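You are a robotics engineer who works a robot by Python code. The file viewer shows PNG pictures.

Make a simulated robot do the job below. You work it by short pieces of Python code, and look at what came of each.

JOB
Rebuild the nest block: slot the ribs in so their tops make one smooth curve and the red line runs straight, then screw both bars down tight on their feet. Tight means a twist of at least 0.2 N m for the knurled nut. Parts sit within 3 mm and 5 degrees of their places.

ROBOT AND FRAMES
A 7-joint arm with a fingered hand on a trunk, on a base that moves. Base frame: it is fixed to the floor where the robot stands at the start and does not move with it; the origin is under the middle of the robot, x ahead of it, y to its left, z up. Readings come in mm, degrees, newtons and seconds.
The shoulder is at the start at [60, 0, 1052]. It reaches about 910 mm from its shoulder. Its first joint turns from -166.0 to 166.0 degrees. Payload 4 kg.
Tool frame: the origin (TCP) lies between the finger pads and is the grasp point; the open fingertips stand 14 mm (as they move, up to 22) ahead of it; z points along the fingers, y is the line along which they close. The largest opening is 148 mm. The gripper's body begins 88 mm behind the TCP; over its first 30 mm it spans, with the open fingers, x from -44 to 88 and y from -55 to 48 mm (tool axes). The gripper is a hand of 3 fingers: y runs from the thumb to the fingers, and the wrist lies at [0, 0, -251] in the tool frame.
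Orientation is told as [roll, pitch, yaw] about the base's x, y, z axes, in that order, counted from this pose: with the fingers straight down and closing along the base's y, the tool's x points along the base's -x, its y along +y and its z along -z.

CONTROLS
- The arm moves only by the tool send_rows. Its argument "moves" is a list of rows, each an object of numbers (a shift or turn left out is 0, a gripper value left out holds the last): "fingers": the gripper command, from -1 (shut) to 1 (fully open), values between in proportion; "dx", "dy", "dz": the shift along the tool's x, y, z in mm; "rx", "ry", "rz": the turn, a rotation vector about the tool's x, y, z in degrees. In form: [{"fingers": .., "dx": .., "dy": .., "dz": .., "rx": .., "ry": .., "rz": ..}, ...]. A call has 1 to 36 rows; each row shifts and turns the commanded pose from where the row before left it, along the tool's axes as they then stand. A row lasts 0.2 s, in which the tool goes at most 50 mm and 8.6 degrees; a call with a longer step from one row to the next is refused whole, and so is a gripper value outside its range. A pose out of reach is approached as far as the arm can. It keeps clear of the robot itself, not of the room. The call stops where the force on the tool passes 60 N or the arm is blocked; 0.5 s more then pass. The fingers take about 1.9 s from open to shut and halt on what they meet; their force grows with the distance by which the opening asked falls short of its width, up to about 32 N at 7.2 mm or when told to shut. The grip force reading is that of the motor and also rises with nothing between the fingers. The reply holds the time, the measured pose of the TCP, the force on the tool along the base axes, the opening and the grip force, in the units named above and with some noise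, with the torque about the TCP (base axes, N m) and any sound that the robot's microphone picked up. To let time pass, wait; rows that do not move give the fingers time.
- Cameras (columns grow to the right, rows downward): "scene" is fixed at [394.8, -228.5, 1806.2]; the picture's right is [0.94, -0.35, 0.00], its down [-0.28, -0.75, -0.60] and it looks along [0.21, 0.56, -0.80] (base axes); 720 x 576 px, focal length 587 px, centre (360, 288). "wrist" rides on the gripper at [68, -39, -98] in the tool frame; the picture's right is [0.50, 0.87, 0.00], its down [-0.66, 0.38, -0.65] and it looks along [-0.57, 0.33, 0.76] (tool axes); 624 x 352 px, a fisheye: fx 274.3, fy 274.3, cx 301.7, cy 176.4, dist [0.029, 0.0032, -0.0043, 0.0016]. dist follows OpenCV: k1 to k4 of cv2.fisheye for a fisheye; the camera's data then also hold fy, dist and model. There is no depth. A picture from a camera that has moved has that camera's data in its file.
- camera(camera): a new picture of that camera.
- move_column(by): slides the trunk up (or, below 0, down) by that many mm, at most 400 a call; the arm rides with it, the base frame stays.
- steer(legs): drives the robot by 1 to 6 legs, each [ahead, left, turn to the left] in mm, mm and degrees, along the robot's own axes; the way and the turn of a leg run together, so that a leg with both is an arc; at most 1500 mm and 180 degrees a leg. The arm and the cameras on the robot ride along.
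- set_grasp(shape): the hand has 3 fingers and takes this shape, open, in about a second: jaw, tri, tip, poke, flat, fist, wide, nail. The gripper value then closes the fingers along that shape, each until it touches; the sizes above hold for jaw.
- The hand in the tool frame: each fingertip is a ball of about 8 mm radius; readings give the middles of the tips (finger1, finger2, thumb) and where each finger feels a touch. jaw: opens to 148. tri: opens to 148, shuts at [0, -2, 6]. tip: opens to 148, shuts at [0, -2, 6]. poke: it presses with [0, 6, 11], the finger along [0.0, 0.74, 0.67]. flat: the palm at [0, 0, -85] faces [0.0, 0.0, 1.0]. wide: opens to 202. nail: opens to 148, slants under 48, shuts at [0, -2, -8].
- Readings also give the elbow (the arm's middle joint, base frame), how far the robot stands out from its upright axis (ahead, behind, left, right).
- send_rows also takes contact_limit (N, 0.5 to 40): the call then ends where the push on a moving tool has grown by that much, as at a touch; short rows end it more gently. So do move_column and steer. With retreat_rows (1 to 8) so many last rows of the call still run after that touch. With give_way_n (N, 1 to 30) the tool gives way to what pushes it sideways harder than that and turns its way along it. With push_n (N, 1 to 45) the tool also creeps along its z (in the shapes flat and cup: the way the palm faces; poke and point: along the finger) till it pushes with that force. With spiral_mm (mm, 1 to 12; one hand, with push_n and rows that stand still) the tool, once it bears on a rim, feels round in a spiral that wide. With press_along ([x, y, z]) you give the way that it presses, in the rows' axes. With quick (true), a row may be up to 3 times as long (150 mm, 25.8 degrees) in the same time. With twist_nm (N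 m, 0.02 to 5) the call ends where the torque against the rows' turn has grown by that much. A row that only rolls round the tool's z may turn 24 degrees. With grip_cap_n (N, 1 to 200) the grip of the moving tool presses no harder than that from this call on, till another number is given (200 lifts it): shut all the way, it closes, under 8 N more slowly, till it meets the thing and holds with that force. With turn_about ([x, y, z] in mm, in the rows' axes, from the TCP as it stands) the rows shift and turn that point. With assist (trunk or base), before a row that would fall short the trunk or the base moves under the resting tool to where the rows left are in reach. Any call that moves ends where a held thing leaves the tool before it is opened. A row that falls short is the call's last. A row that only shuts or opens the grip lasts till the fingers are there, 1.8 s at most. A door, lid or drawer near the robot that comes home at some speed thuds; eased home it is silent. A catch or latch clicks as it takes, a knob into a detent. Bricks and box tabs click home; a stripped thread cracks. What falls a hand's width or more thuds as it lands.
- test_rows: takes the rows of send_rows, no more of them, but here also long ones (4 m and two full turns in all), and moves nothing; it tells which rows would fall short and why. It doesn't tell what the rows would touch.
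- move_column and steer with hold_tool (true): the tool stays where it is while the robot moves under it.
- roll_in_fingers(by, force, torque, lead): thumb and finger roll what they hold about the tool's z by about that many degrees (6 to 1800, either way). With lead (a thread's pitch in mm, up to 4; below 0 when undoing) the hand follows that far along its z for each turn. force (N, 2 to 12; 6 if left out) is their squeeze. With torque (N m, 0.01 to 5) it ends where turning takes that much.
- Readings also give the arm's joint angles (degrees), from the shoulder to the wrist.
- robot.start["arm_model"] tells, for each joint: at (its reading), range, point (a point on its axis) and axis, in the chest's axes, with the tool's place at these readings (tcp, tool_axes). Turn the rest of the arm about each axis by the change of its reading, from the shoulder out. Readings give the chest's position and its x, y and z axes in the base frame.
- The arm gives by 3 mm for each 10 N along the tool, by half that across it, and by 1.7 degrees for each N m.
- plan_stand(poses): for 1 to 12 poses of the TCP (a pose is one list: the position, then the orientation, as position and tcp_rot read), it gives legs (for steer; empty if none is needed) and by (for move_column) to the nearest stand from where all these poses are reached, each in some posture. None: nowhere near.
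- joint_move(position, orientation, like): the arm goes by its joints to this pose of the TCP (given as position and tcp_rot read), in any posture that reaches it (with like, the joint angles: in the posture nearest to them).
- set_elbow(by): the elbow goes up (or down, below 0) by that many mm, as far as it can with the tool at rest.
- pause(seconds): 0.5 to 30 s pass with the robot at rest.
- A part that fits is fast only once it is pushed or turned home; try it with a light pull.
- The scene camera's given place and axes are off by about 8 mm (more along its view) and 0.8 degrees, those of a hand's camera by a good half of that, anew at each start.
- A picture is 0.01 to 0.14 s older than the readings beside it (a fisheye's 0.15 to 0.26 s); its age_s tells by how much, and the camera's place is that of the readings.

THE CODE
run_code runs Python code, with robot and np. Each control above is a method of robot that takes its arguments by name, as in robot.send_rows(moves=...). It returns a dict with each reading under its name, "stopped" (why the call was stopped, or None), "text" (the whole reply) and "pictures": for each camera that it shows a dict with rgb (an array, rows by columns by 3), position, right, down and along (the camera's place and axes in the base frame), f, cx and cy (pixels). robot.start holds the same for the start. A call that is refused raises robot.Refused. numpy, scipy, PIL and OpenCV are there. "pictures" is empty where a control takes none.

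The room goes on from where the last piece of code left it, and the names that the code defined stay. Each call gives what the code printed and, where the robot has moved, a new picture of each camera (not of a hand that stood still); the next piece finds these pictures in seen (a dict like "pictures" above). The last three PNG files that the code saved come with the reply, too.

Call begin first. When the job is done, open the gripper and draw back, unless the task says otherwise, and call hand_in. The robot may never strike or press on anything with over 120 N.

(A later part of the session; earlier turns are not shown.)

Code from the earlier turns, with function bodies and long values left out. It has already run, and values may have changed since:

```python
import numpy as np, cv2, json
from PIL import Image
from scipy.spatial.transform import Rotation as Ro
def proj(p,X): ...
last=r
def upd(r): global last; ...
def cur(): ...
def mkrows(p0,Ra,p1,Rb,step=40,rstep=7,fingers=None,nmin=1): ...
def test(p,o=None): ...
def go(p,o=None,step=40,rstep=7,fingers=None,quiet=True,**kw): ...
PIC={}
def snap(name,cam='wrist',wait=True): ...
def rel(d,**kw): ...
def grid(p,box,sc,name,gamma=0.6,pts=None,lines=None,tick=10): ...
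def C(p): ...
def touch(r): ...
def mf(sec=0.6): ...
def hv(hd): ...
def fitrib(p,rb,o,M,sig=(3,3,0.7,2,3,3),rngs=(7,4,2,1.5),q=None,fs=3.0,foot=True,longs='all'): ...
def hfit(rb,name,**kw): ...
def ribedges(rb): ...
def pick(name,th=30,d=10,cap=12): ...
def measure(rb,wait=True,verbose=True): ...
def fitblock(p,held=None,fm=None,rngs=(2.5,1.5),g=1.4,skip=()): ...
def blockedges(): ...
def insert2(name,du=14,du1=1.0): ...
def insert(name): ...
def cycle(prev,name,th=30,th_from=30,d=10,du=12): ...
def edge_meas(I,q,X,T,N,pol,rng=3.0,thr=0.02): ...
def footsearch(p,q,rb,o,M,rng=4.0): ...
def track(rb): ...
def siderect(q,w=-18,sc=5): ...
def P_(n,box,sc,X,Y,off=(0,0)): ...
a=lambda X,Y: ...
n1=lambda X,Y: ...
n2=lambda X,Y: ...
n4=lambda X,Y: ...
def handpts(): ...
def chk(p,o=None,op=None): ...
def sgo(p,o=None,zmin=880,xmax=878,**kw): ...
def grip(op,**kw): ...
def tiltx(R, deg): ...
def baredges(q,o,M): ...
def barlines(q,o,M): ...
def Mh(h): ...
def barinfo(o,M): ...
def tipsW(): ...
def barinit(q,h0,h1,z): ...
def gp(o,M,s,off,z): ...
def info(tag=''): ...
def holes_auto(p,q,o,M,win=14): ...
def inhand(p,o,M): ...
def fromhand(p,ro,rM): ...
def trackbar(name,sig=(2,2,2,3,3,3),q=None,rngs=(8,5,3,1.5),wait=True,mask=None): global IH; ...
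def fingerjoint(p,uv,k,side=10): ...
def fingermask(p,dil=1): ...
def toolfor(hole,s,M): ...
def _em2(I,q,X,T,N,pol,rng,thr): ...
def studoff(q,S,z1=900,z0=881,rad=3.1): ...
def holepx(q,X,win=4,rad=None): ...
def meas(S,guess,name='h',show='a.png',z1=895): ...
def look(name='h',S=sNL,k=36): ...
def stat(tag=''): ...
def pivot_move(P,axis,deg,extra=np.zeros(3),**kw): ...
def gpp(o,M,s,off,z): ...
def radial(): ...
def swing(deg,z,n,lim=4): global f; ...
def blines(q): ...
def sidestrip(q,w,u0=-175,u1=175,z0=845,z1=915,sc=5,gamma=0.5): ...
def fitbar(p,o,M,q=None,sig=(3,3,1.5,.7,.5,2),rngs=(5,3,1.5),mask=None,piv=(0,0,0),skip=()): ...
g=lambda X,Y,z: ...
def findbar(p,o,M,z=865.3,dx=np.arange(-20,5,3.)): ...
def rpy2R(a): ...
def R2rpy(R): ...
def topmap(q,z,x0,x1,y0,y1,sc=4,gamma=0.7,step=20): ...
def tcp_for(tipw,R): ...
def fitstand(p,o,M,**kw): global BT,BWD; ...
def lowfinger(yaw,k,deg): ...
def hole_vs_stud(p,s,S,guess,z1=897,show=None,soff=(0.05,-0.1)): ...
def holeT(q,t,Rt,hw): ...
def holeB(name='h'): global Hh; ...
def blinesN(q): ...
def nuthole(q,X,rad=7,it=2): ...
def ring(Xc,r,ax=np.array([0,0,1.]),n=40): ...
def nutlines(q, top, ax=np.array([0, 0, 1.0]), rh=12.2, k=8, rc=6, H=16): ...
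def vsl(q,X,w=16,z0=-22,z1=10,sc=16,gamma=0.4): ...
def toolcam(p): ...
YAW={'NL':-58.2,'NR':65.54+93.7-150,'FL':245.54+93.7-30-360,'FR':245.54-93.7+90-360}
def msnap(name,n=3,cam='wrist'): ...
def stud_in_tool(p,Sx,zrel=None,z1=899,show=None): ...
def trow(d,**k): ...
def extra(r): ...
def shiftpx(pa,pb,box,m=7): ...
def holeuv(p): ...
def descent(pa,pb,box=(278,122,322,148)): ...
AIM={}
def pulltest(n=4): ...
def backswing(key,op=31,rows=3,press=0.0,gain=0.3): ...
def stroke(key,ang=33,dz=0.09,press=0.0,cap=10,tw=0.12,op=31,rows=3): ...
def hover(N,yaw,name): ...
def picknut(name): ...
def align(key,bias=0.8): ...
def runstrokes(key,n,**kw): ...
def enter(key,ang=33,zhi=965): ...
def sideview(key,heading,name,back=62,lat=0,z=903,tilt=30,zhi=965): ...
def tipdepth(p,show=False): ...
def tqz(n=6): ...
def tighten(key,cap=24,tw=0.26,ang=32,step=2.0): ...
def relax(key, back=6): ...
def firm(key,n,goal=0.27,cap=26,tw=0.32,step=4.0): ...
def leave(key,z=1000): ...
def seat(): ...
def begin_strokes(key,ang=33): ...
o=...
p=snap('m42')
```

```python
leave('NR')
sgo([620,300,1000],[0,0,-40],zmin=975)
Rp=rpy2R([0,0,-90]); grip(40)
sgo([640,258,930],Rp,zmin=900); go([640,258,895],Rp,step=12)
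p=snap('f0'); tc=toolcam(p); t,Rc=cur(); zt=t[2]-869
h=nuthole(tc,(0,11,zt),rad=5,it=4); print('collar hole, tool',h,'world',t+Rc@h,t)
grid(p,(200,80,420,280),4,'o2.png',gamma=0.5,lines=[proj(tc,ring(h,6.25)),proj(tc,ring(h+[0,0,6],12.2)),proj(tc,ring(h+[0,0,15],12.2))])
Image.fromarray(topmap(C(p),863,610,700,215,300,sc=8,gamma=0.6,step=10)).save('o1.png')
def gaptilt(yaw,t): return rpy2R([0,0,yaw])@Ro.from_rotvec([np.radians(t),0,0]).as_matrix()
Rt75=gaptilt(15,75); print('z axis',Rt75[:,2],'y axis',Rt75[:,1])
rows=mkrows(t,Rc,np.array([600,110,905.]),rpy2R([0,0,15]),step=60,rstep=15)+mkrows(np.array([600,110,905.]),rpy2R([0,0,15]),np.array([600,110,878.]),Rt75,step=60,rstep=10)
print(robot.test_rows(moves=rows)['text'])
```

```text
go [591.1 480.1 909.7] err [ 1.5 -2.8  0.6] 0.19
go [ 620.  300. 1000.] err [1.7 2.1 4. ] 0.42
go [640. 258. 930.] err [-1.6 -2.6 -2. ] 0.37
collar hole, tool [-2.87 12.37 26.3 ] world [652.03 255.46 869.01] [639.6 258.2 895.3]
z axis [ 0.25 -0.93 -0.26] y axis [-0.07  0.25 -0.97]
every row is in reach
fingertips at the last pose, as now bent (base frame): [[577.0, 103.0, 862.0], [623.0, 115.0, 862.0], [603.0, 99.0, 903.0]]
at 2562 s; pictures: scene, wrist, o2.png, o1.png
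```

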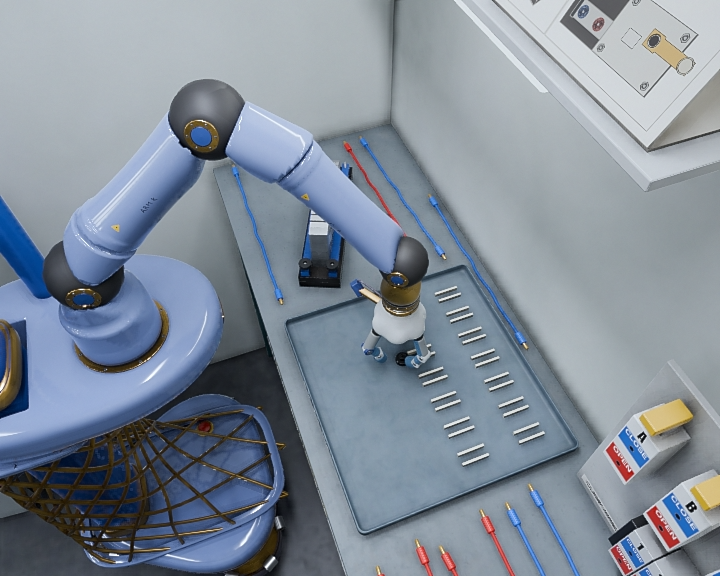

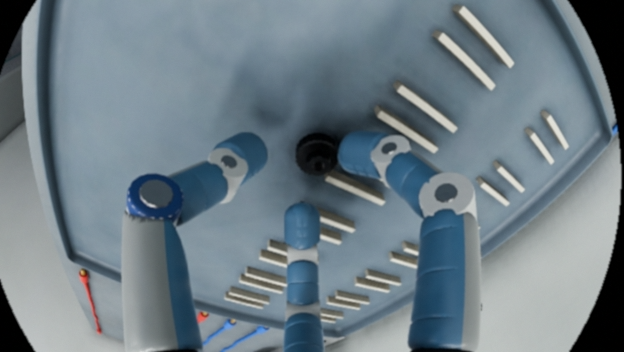

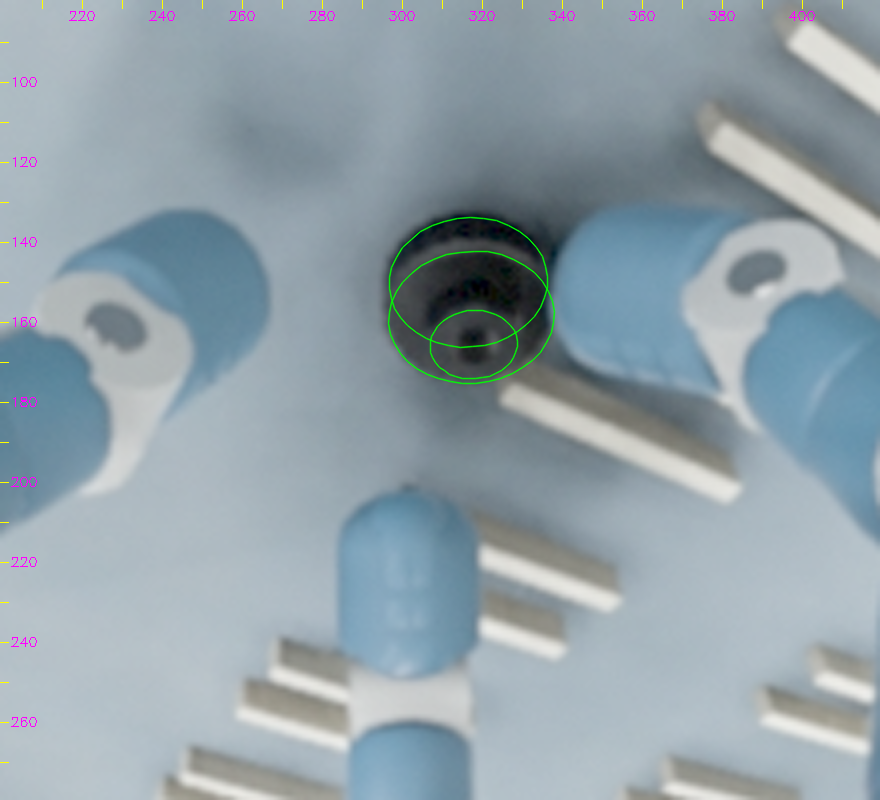

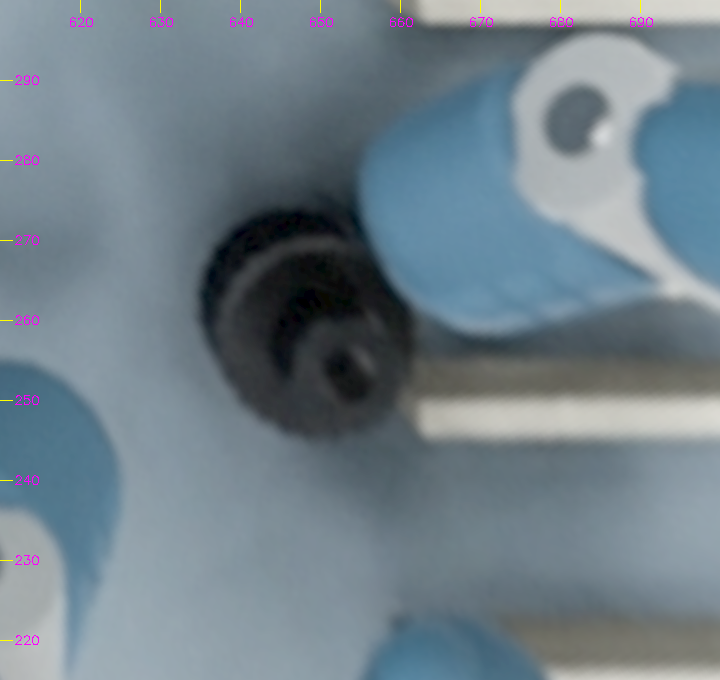

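```python
rel([1.2,-1.8,-12]); grip(37)
p=snap('f1'); tc=toolcam(p); t,Rc=cur(); zt=t[2]-869
h=nuthole(tc,(0,10.5,zt),rad=5,it=4); print('collar hole, tool',h,t)
e=Rc@np.r_[h[:2]-np.array([-0.8,11.0]),0]; print(e)
if np.linalg.norm(e)>1.0: rel(e*0.8)
r=upd(robot.send_rows(moves=[dict(dz=1.5)]*13,contact_limit=2)); print(r['stopped'] is not None,r['position'],r['force'],touch(r))
f=stat('floor')
p=snap('f2'); tc=toolcam(p); zt=cur()[0][2]-869
h0=np.array([0,10.5,zt])
grid(p,(220,100,400,260),5,'o2.png',gamma=0.5,lines=[proj(tc,ring(h0,6.25)),proj(tc,ring(h0+[0,0,6],12.2))])
```

```text
collar hole, tool [-1.27 11.25 12.1 ] [640.8 257.2 881.1]
[ 0.25 -0.47 -0.  ]
True [639.8, 257.8, 869.3] [0.5, 0.2, 0.1] ['touch: [[23.3, 12.6, 15.5], -, -]']
floor F [-0.02 -0.1   0.12] tq [0.05, -0.04, 0.0] [639.9, 257.9, 869.3] gf 0.0
at 2567 s; pictures: scene, wrist, o2.png
```

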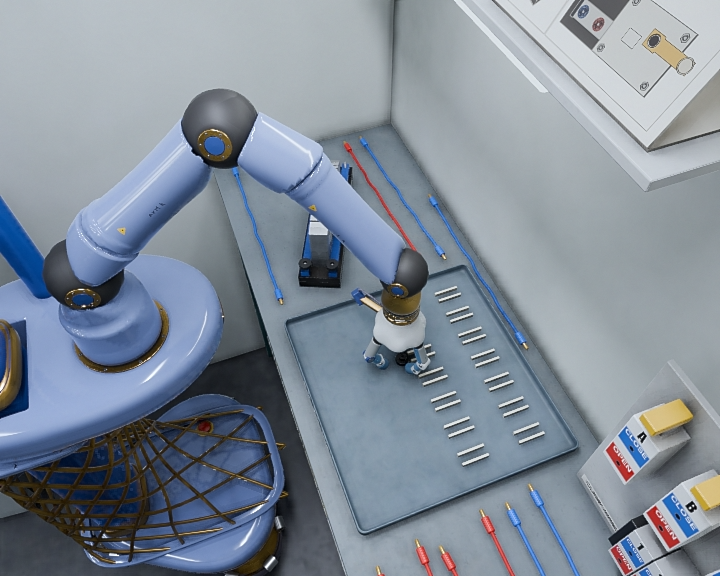

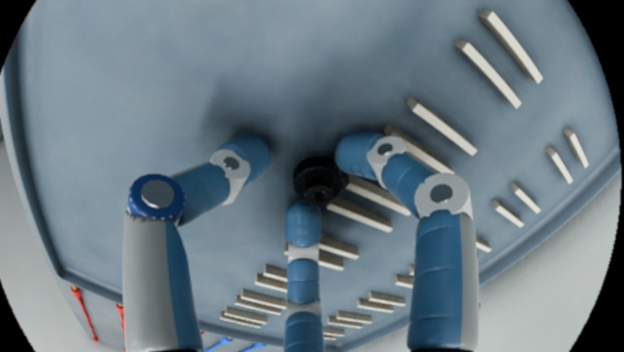

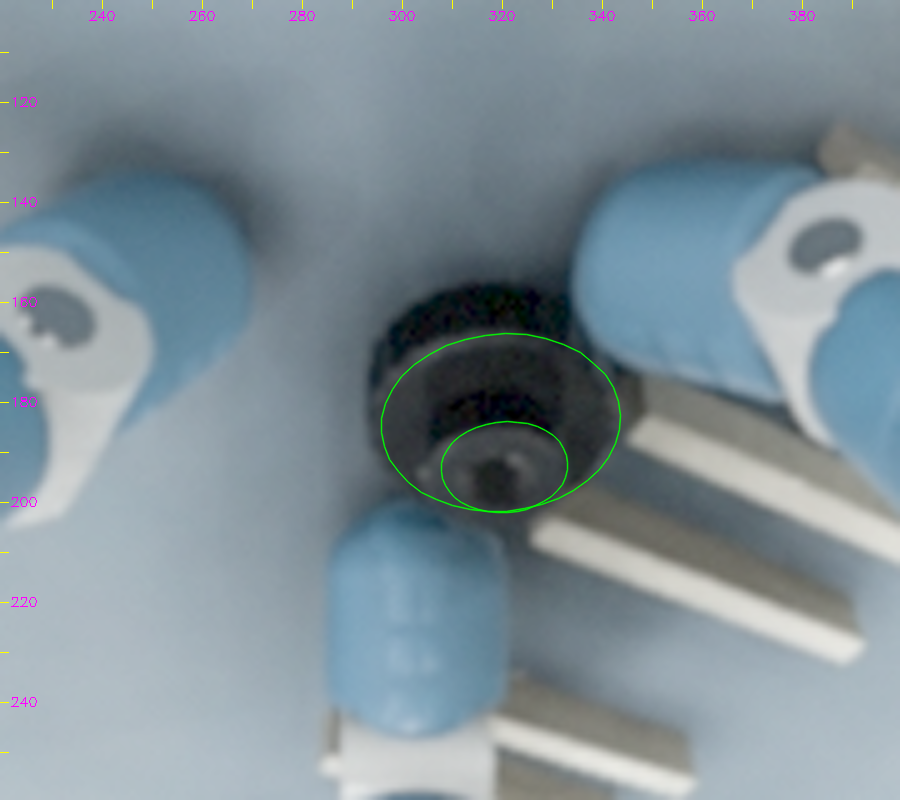

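```python
rel([-0.3,-0.4,-0.8]); stat('press')
r=grip(24,grip_cap_n=8); info('24')
p=snap('f3'); tc=toolcam(p); zt=cur()[0][2]-869
h0=np.array([0,10.5,zt])
grid(p,(220,100,400,260),5,'o2.png',gamma=0.5,lines=[proj(tc,ring(h0,6.25)),proj(tc,ring(h0+[0,0,6],12.2))])
```

```text
press F [-0.15  0.31  0.74] tq [-0.02, 0.02, -0.01] [640.8, 257.5, 869.5] gf 0.1
24 op 27.1 gf 7.9 [[18.0, 6.2, 5.1], [-18.7, 7.7, 5.4], [-0.4, -15.2, 3.1]] ['mean force: [-0.01, 0.14, 0.09]', 'touch: [[12.2, 4.8, 5.8], [-13.2, 6.0, 5.8], [-0.4, -8.9, 3.8]]'] tq [0.03, 0.02, 0.03] [640.8, 257.5, 869.2]
at 2571 s; pictures: scene, wrist, o2.png
```

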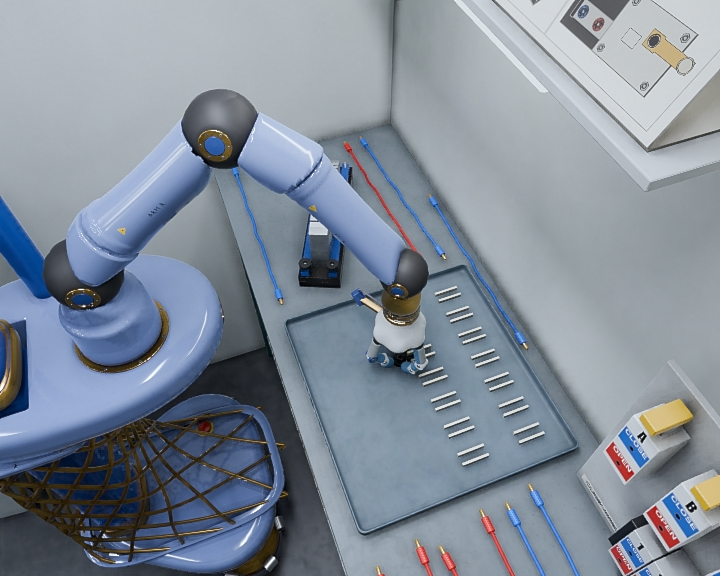

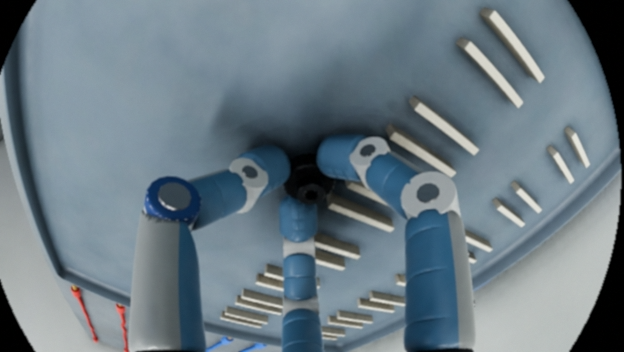

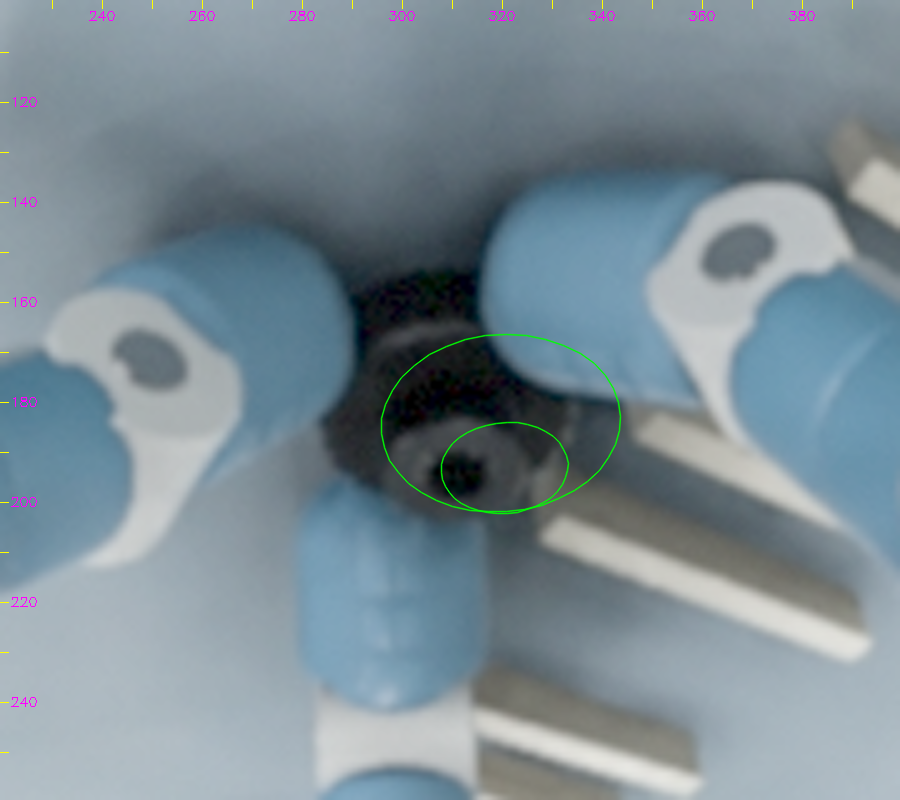

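```python
r=upd(robot.send_rows(moves=[dict(dz=-3)]*5)); info('lift'); print(extra(r))
pa=snap('f4',wait=False)
if touch(last)[-1].startswith('touch') and last['opening']>20:
    go([610,235,886],Rp,step=15); go([598,130,886],[0,0,15],step=20); info('there')
pb=snap('f5',wait=False)
Image.fromarray(np.hstack([grid(p,(262,135,352,225),7,None,gamma=0.45) for p in(PIC['f3'],pa,pb)])).save('o1.png')
```

```text
lift op 27.8 gf 7.3 [[18.0, 6.7, 5.5], [-18.7, 7.7, 5.4], [-0.4, -15.2, 3.1]] ['mean force: [0.08, -0.12, -0.35]', 'touch: [[12.3, 5.4, 5.7], [-13.1, 6.3, 5.4], [0.3, -9.0, 4.3]]'] tq [0.01, 0.01, -0.01] [638.8, 257.8, 883.3]
[]
go [598. 130. 886.] err [ 2.2 -1.5  1.1] 0.51
there op 27.0 gf 7.9 [[18.2, 6.0, 5.1], [-18.7, 7.7, 5.4], [-0.4, -15.2, 3.1]] ['mean force: [-0.3, -0.07, -0.17]', 'touch: [[12.6, 5.2, 5.5], [-13.0, 6.4, 5.0], [-0.2, -8.9, 3.7]]'] tq [0.0, -0.01, -0.02] [599.9, 128.1, 886.3]
at 2579 s; pictures: scene, wrist, o1.png
```

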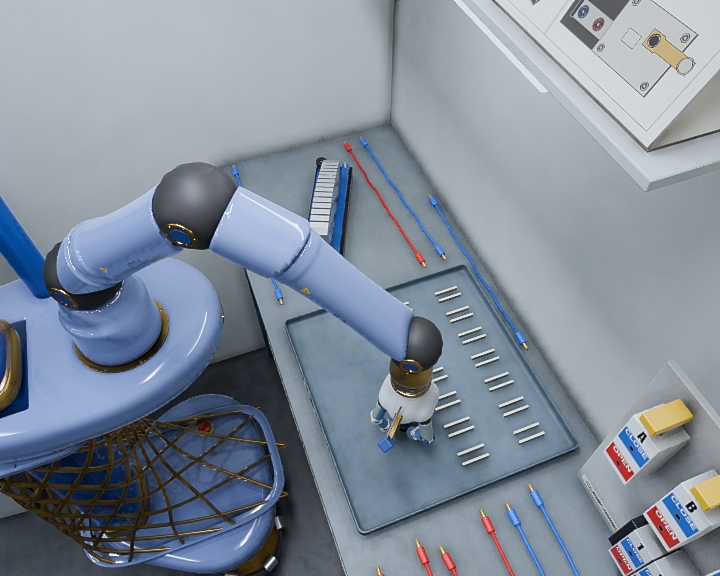

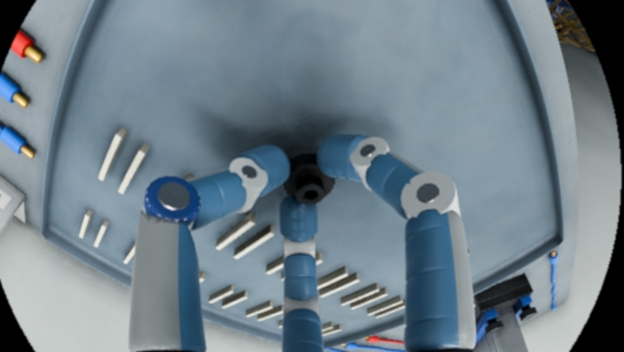

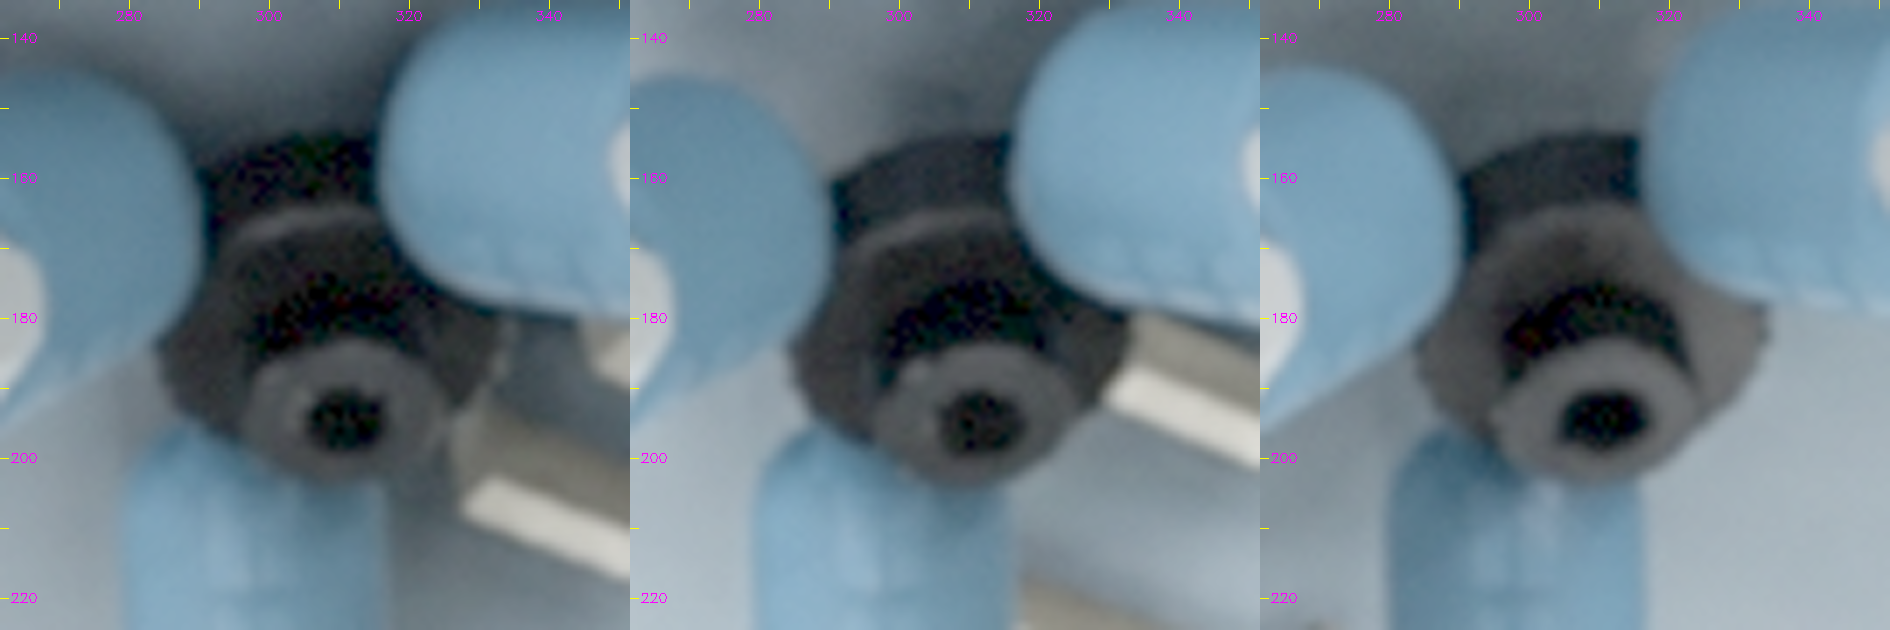

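```python
P0=np.array([598,120,892.])
for tl in (30,55,72):
    r=go(P0,gaptilt(15,tl),step=20,rstep=5,contact_limit=5)
    print(tl,r['stopped'],r['position'],r['joint angles'],r['elbow'],cur()[0]-251*cur()[1][:,2],touch(r))
    if r['stopped']: break
p=snap('f6'); s=snap('s4','scene',wait=False)
grid(s,(270,260,500,500),4,'o2.png',gamma=0.8,tick=0)
```

```text
30 None [597.3, 121.7, 891.9] [4.6, 38.6, -28.0, 114.5, -26.7, 11.9, -104.3] [426.3, 398.2, 1358.1] [ 564.59  242.08 1109.71] ['touch: [[12.3, 5.4, 4.8], [-13.3, 6.0, 5.6], [-0.1, -8.6, 3.9]]']
go [598. 120. 892.] err [ 0.  -1.3 -2.4] 0.14
55 None [598.0, 118.7, 889.6] [-32.8, 70.2, -61.8, 123.0, -14.3, -7.9, -83.9] [481.6, 582.3, 1213.6] [ 544.61  316.99 1033.93] ['touch: [[13.0, 4.7, 4.7], [-13.0, 6.5, 4.7], [0.6, -8.6, 3.5]]']
72 None [598.3, 120.5, 893.1] [-45.2, 94.6, -67.0, 122.4, -0.3, -5.7, -74.7] [452.3, 647.6, 1073.8] [537.16 350.83 971.91] ['touch: [[13.1, 5.2, 5.1], [-13.6, 6.3, 4.8], [0.1, -8.9, 4.2]]']
at 2584 s; pictures: scene, wrist, o2.png
```

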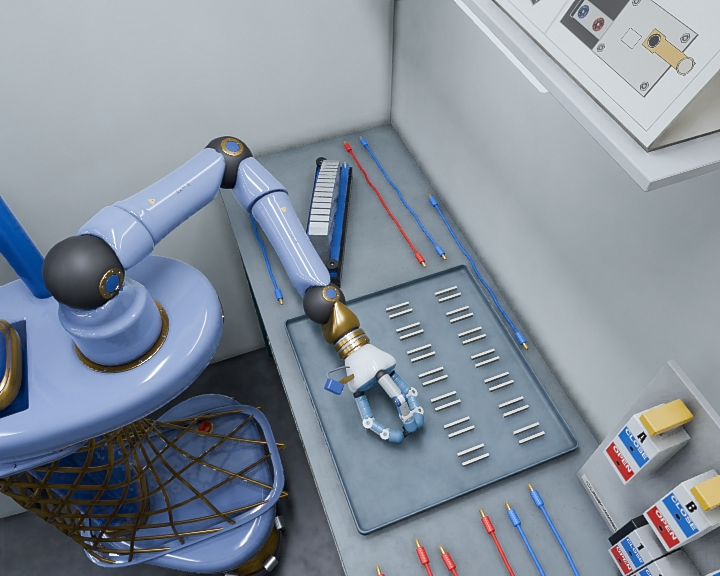

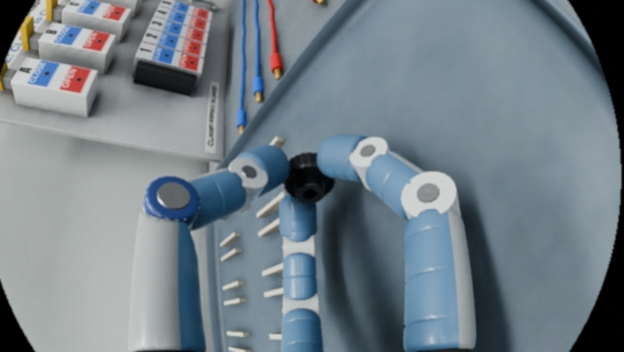

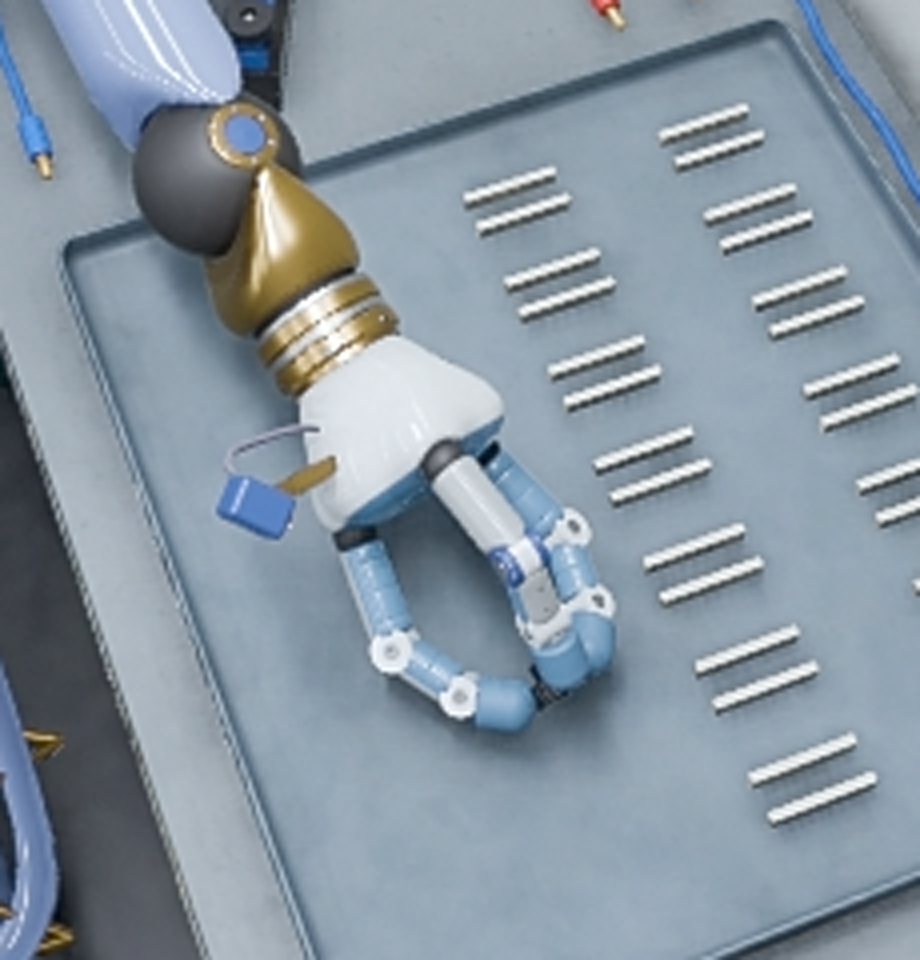

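```python
r=upd(robot.set_elbow(by=110)); print(r['stopped'],r['elbow'],r['position'],r['tcp_rot'],r['joint angles'])
def down(n,step=1.5,lim=1.5):
    r=upd(robot.send_rows(moves=[trow([0,0,-step])]*n,contact_limit=lim)); f=mf(0.7)
    print('down',r['stopped'] is not None,last['position'],'F',f,'tq',last['torque'],touch(last)[1:],last['elbow']); return r,f
r,f=down(18)
p=snap('f7'); grid(p,(220,100,480,260),4,'o2.png',gamma=0.5)
```

```text
None [483.4, 597.7, 1176.4] [598.0, 120.5, 892.7] [-72.0, 0.1, 14.9] [-34.6, 75.9, -53.3, 122.5, 69.3, -22.3, -157.0]
down True [596.8, 119.4, 874.9] F [ 0.08 -0.03  0.57] tq [0.02, -0.02, 0.0] ['touch: [[13.2, 3.8, 5.3], [-12.5, 4.8, 4.2], [-0.9, -9.9, 3.8]]'] [484.6, 604.4, 1150.5]
at 2590 s; pictures: scene, wrist, o2.png
```

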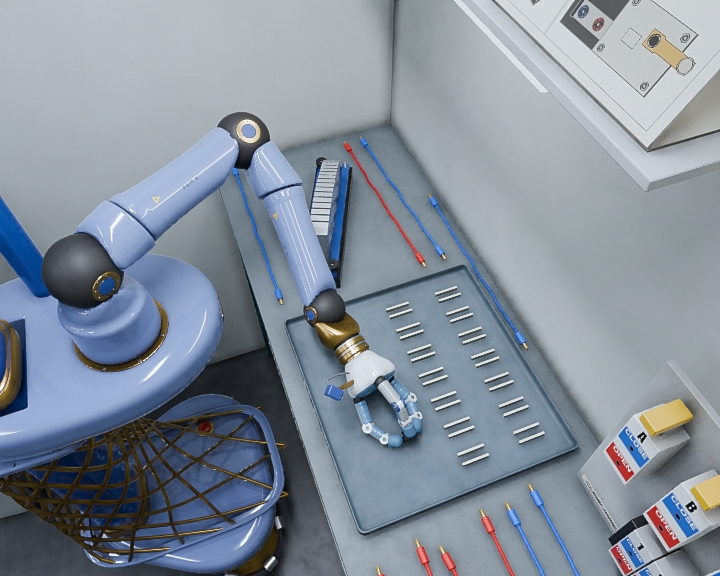

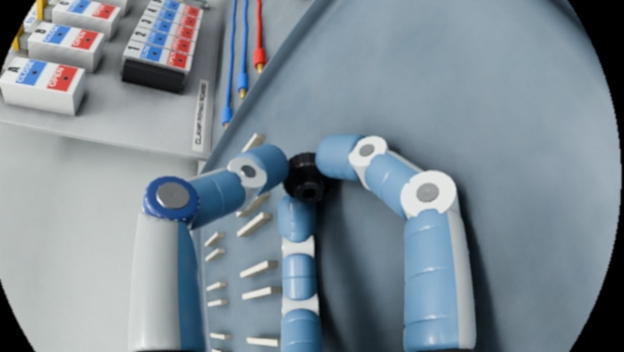

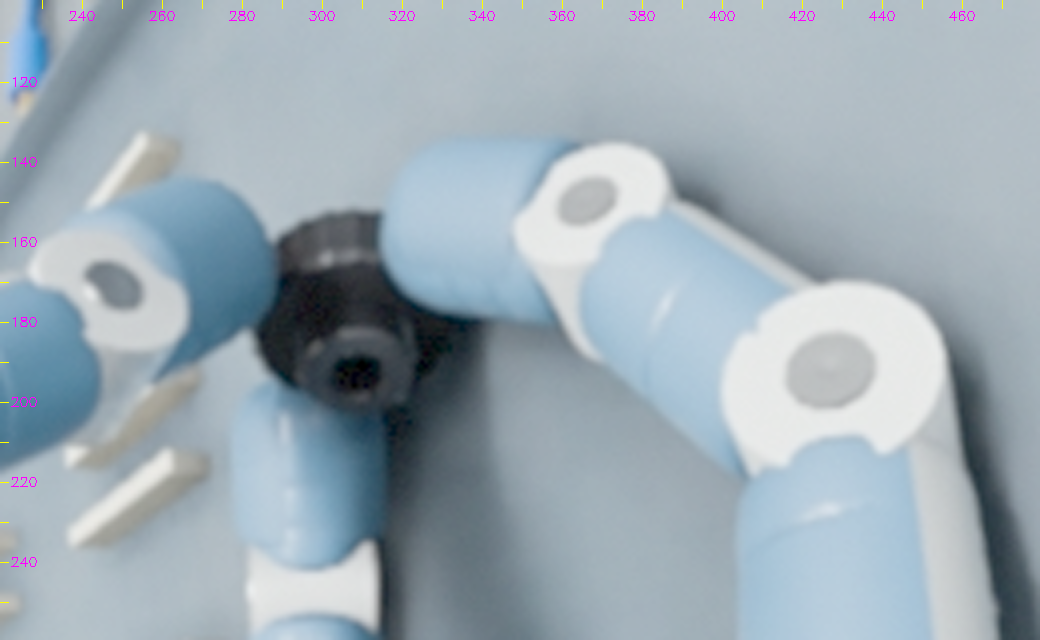

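```python
def where(n=5):
    F=[];T=[]
    for i in range(n):
        r=upd(robot.pause(seconds=0.5)); T.append(r['torque']); F.append(mf(0.5))
    F=np.mean(F,0);T=np.mean(T,0); c=np.array([-T[1],T[0]])/F[2]*1000
    print('F',F.round(2),'T',T.round(3),'contact along hand',round(float(c@hv(-75)[:2]),1),'across',round(float(c@hv(15)[:2]),1),last['position'],last['fingertips'],touch(last)[1:])
t=cur()[0]; print(test(t+[0,0,8],gaptilt(15,80)))
r=go(t+[0,0,8],gaptilt(15,72),step=4); r=go(t+[0,0,9],gaptilt(15,80),rstep=2,contact_limit=2); print(r['position'],r['joint angles'],r['elbow'])
r,f=down(12,step=1.2,lim=2.5)
where(4)
p=snap('f8'); grid(p,(220,100,480,260),4,'o2.png',gamma=0.5)
s=snap('s5','scene',wait=False); grid(s,(270,160,500,500),3,'o1.png',gamma=0.8,tick=0)
```

```text
every row is in reach
fingertips at the last pose, as now bent (base frame): [[582.0, 112.0, 876.0], [616.0, 122.0, 875.0], [599.0, 115.0, 898.0]]
[595.9, 120.2, 882.5] [-39.5, 89.1, -54.5, 119.2, 83.1, -22.6, -158.7] [475.3, 622.1, 1104.3]
down True [595.8, 120.7, 881.3] F [ 0.2  -0.51  2.04] tq [0.21, 0.07, 0.03] ['touch: [[11.9, 4.9, 5.2], [-12.7, 5.9, 5.5], [0.0, -9.4, 4.3]]'] [472.8, 625.0, 1101.7]
F [-0.1  -0.5   1.99] T [0.2  0.07 0.02] contact along hand -106.9 across -5.2 [595.8, 120.7, 881.3] [[18.4, 6.9, 4.7], [-17.4, 7.8, 4.2], [0.0, -15.7, 2.6]] ['touch: [[11.9, 5.3, 4.9], [-13.1, 6.4, 5.3], [-0.6, -9.6, 4.1]]']
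at 2599 s; pictures: scene, wrist, o2.png, o1.png
```

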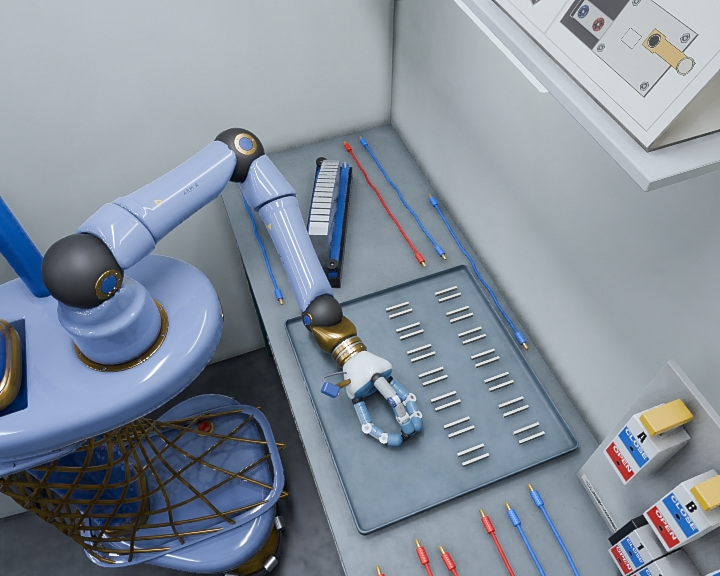

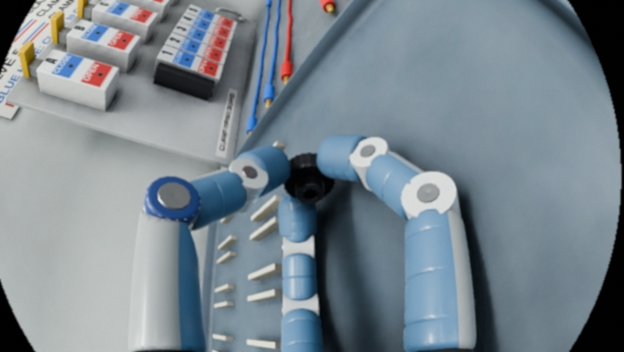

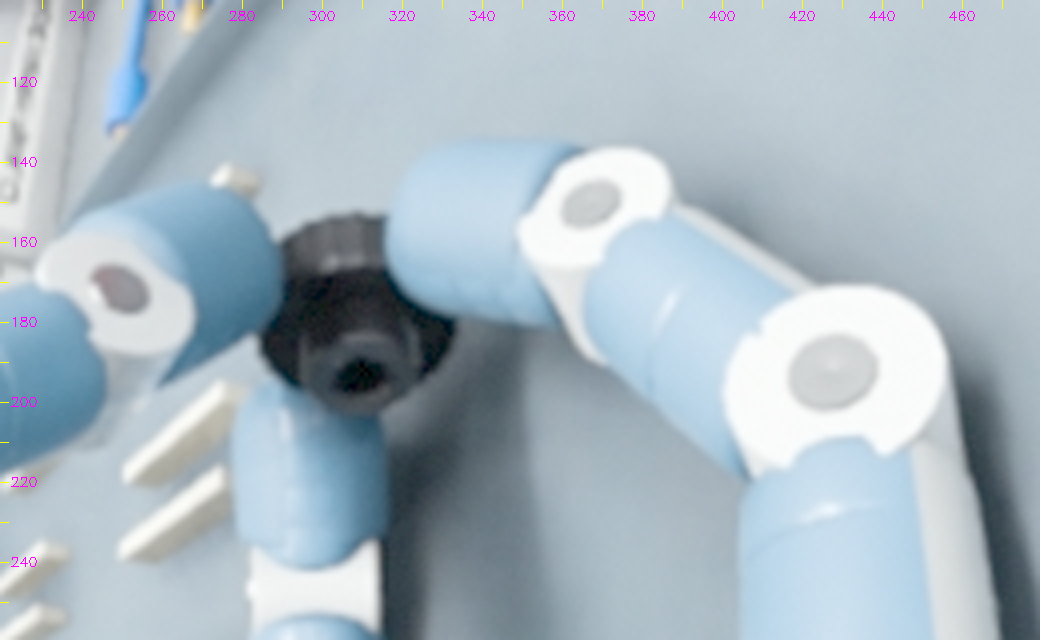

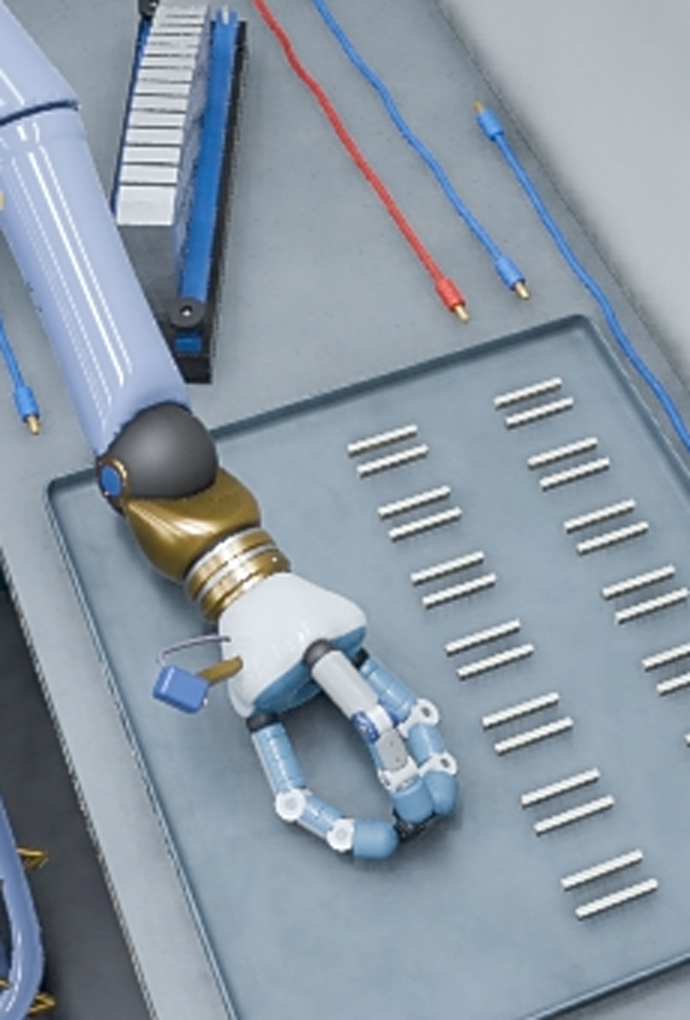

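```python
t=cur()[0]; r=go(t+[0,0,3],gaptilt(15,80),step=3); r=go(t+[0,0,1],gaptilt(15,75),rstep=2,contact_limit=2); print(r['position'],r['tcp_rot'])
r,f=down(12,step=1.0,lim=2.0)
if f[2]<1.2: rel([0,0,-0.7])
where(4)
p=snap('f9'); grid(p,(220,100,480,260),4,'o2.png',gamma=0.5)
```

```text
[596.8, 121.0, 881.0] [-75.1, 0.0, 15.0]
down True [596.4, 120.6, 876.3] F [-0.04 -0.51  1.74] tq [0.05, -0.04, 0.03] ['touch: [[13.6, 5.8, 4.9], [-13.0, 6.3, 4.8], [1.0, -8.8, 3.5]]'] [479.6, 618.2, 1123.9]
F [-0.1  -0.7   1.52] T [ 0.05 -0.05 -0.  ] contact along hand -22.8 across 41.7 [596.5, 120.7, 876.4] [[18.4, 5.3, 5.9], [-18.2, 7.7, 4.3], [0.0, -15.7, 2.6]] ['touch: [[12.6, 5.3, 5.6], [-13.3, 7.0, 4.6], [-0.5, -8.4, 3.8]]']
at 2607 s; pictures: scene, wrist, o2.png
```

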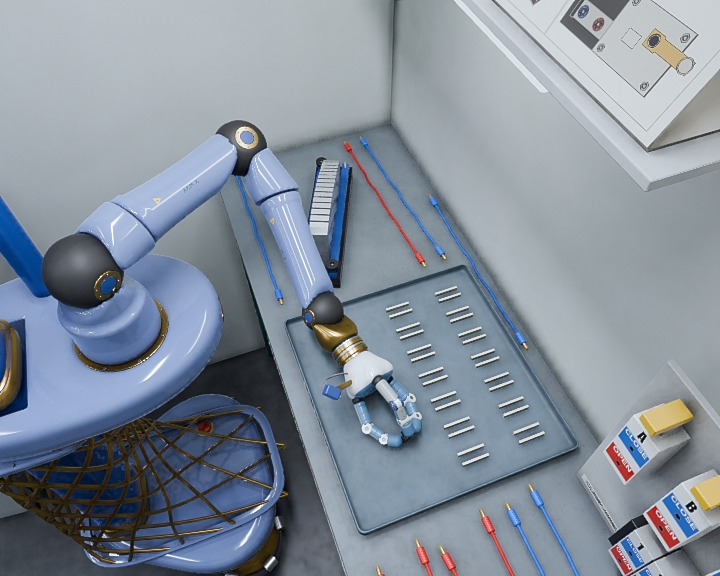

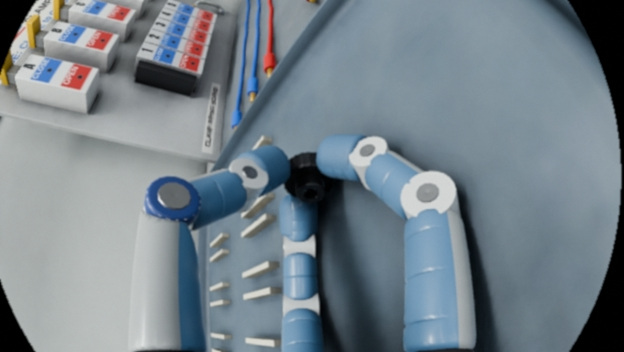

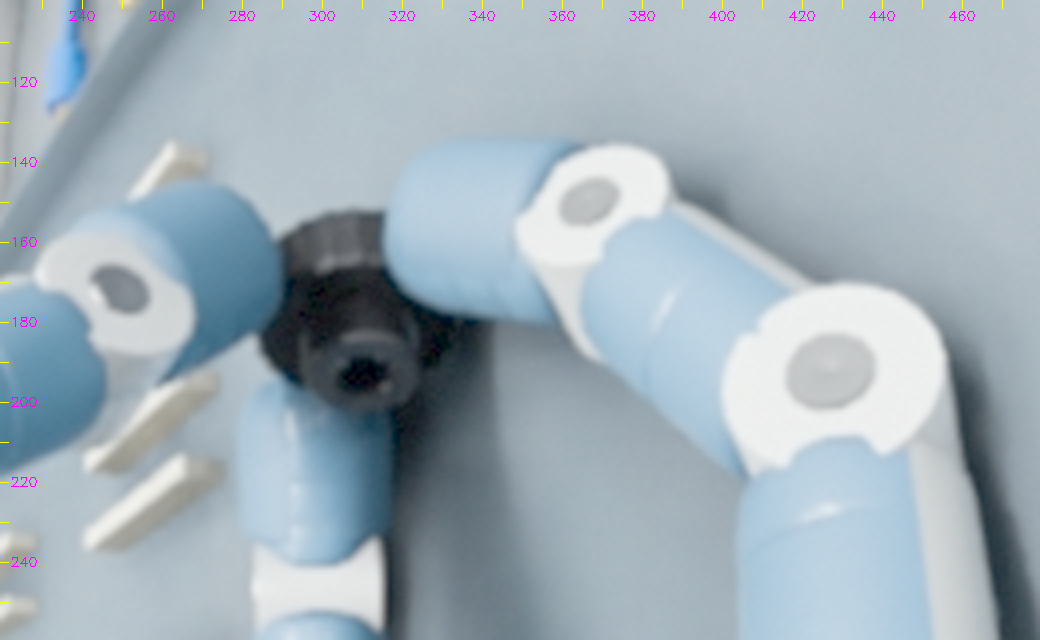

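```python
Rr=gaptilt(15,71)@Ro.from_rotvec([0,0,np.radians(1.2)]).as_matrix()
t=cur()[0]; r=go(t+[0,0,2.5],Rr,rstep=2); print(r['position'],r['tcp_rot'])
r,f=down(10,step=0.9,lim=2.5)
if f[2]<1.8: rel([0,0,-0.8])
where(3)
def nutfit_show(names,file='o2.png'):
    Image.fromarray(np.hstack([grid(PIC[n],(272,140,352,220),7,None,gamma=0.45) for n in names])).save(file)
snap('f10')
r=upd(robot.send_rows(moves=[trow(-1.0*hv(-75))]*4)); where(2)
snap('f11'); nutfit_show(['f8','f10','f11'])
```

```text
[596.5, 121.5, 880.2] [-70.8, -0.8, 15.1]
down True [598.1, 123.2, 874.9] F [ 0.13 -0.42  1.34] tq [0.01, -0.01, 0.0] ['touch: [[11.7, 4.7, 4.6], [-12.8, 5.7, 4.8], [0.7, -10.2, 4.5]]'] [483.5, 605.6, 1149.1]
F [-0.26 -0.39  3.22] T [0.04 0.05 0.  ] contact along hand -15.8 across -10.8 [598.1, 123.3, 874.6] [[18.5, 5.2, 4.1], [-18.1, 6.9, 4.6], [0.0, -15.7, 2.6]] ['touch: [[11.0, 4.2, 4.1], [-12.5, 5.7, 4.5], [0.2, -9.8, 4.5]]']
F [-0.14 -0.5   1.44] T [-0.01  0.04  0.02] contact along hand 0.4 across -25.3 [595.2, 124.0, 873.2] [[16.8, 6.6, 4.1], [-18.1, 6.9, 4.6], [0.0, -15.7, 2.6]] ['touch: [[12.1, 5.0, 3.9], [-13.0, 5.8, 4.8], [-0.9, -9.5, 4.3]]']
at 2619 s; pictures: scene, wrist, o2.png
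```

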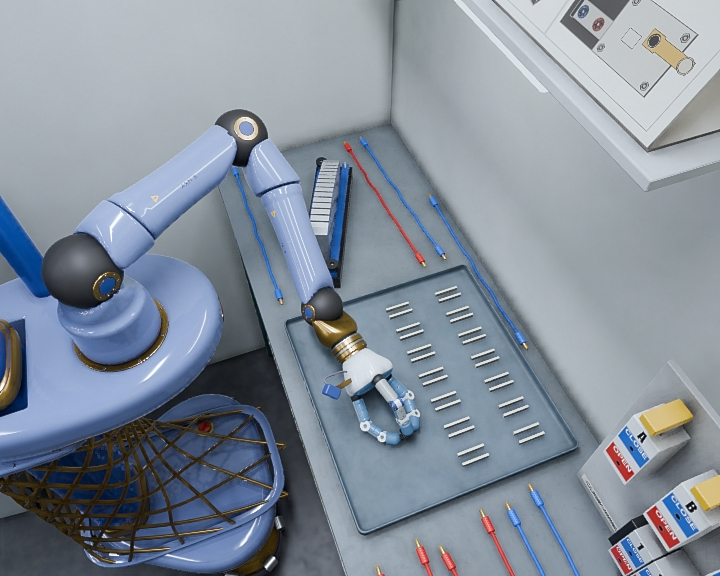

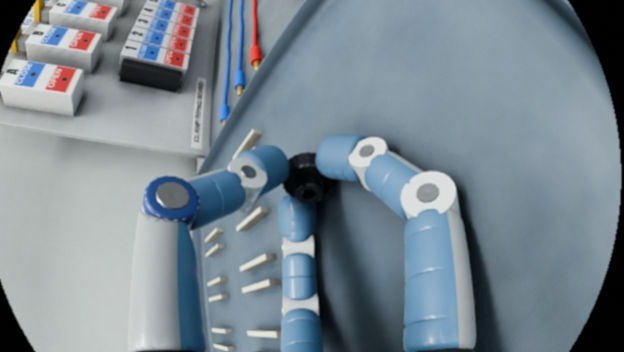

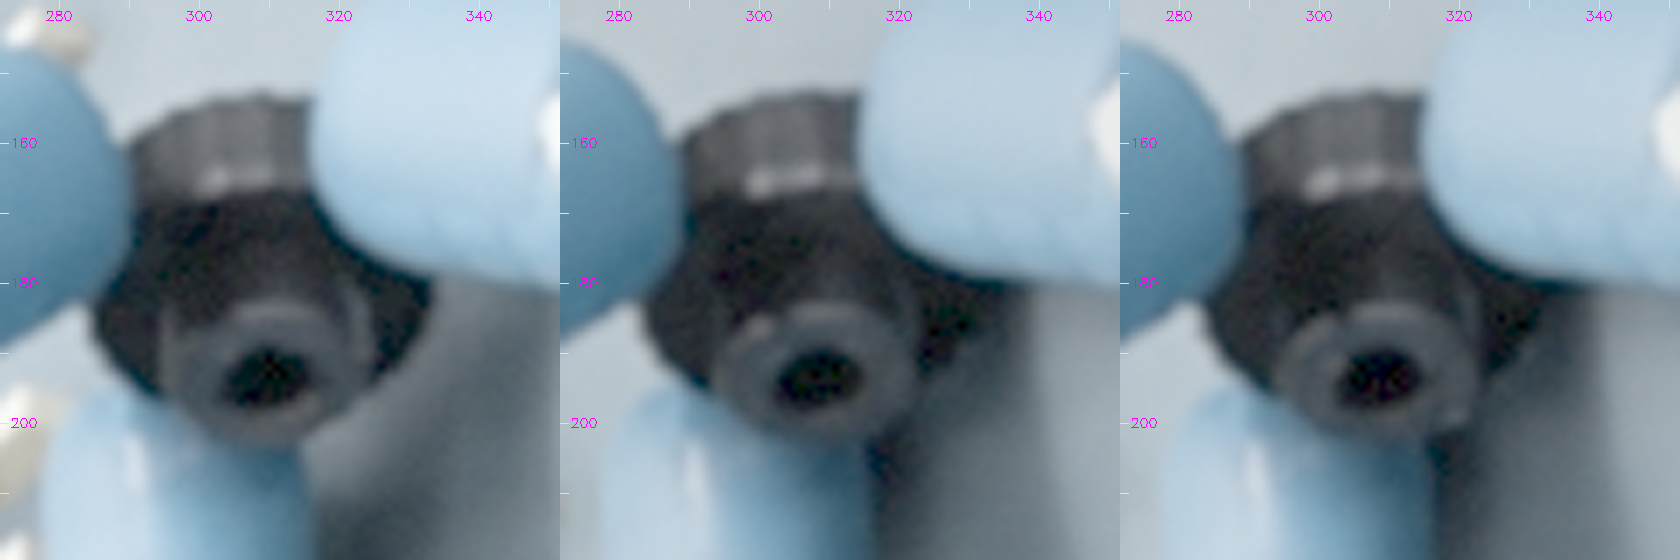

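```python
r=upd(robot.send_rows(moves=[trow([0,0,-0.5],rx=1.6)])); where(2); print(last['tcp_rot'])
b=-hv(-75)
r=upd(robot.send_rows(moves=[trow(1.5*b,fingers=34/74-1),trow(1.5*b+[0,0,0.7]),trow(1.5*b+[0,0,0.7]),{},{}])); print(extra(r),r['force'],r['position'])
info('open'); snap('f12'); grid(PIC['f12'],(220,100,480,260),4,'o2.png',gamma=0.5)
```

```text
F [-0.52 -0.19  3.74] T [0.07 0.06 0.  ] contact along hand -20.9 across -11.0 [595.5, 125.8, 874.0] [[17.8, 6.2, 4.7], [-17.9, 7.5, 3.9], [0.0, -15.7, 2.6]] ['touch: [[12.7, 3.4, 5.4], [-13.3, 4.5, 5.1], [0.0, -10.5, 3.7]]']
[-72.2, -0.9, 15.0]
[] [0.7, -0.4, 4.5] [594.8, 129.5, 875.2]
open op 33.1 gf 0.0 [[19.2, 6.7, 3.9], [-21.1, 7.8, 3.6], [0.7, -19.0, 4.0]] ['mean force: [0.32, -1.06, 4.77]', 'touch: [[34.9, 23.7, -6.4], [-34.5, 25.1, -9.2], -]'] tq [0.02, 0.02, 0.01] [595.0, 129.5, 875.6]
at 2625 s; pictures: scene, wrist, o2.png
```

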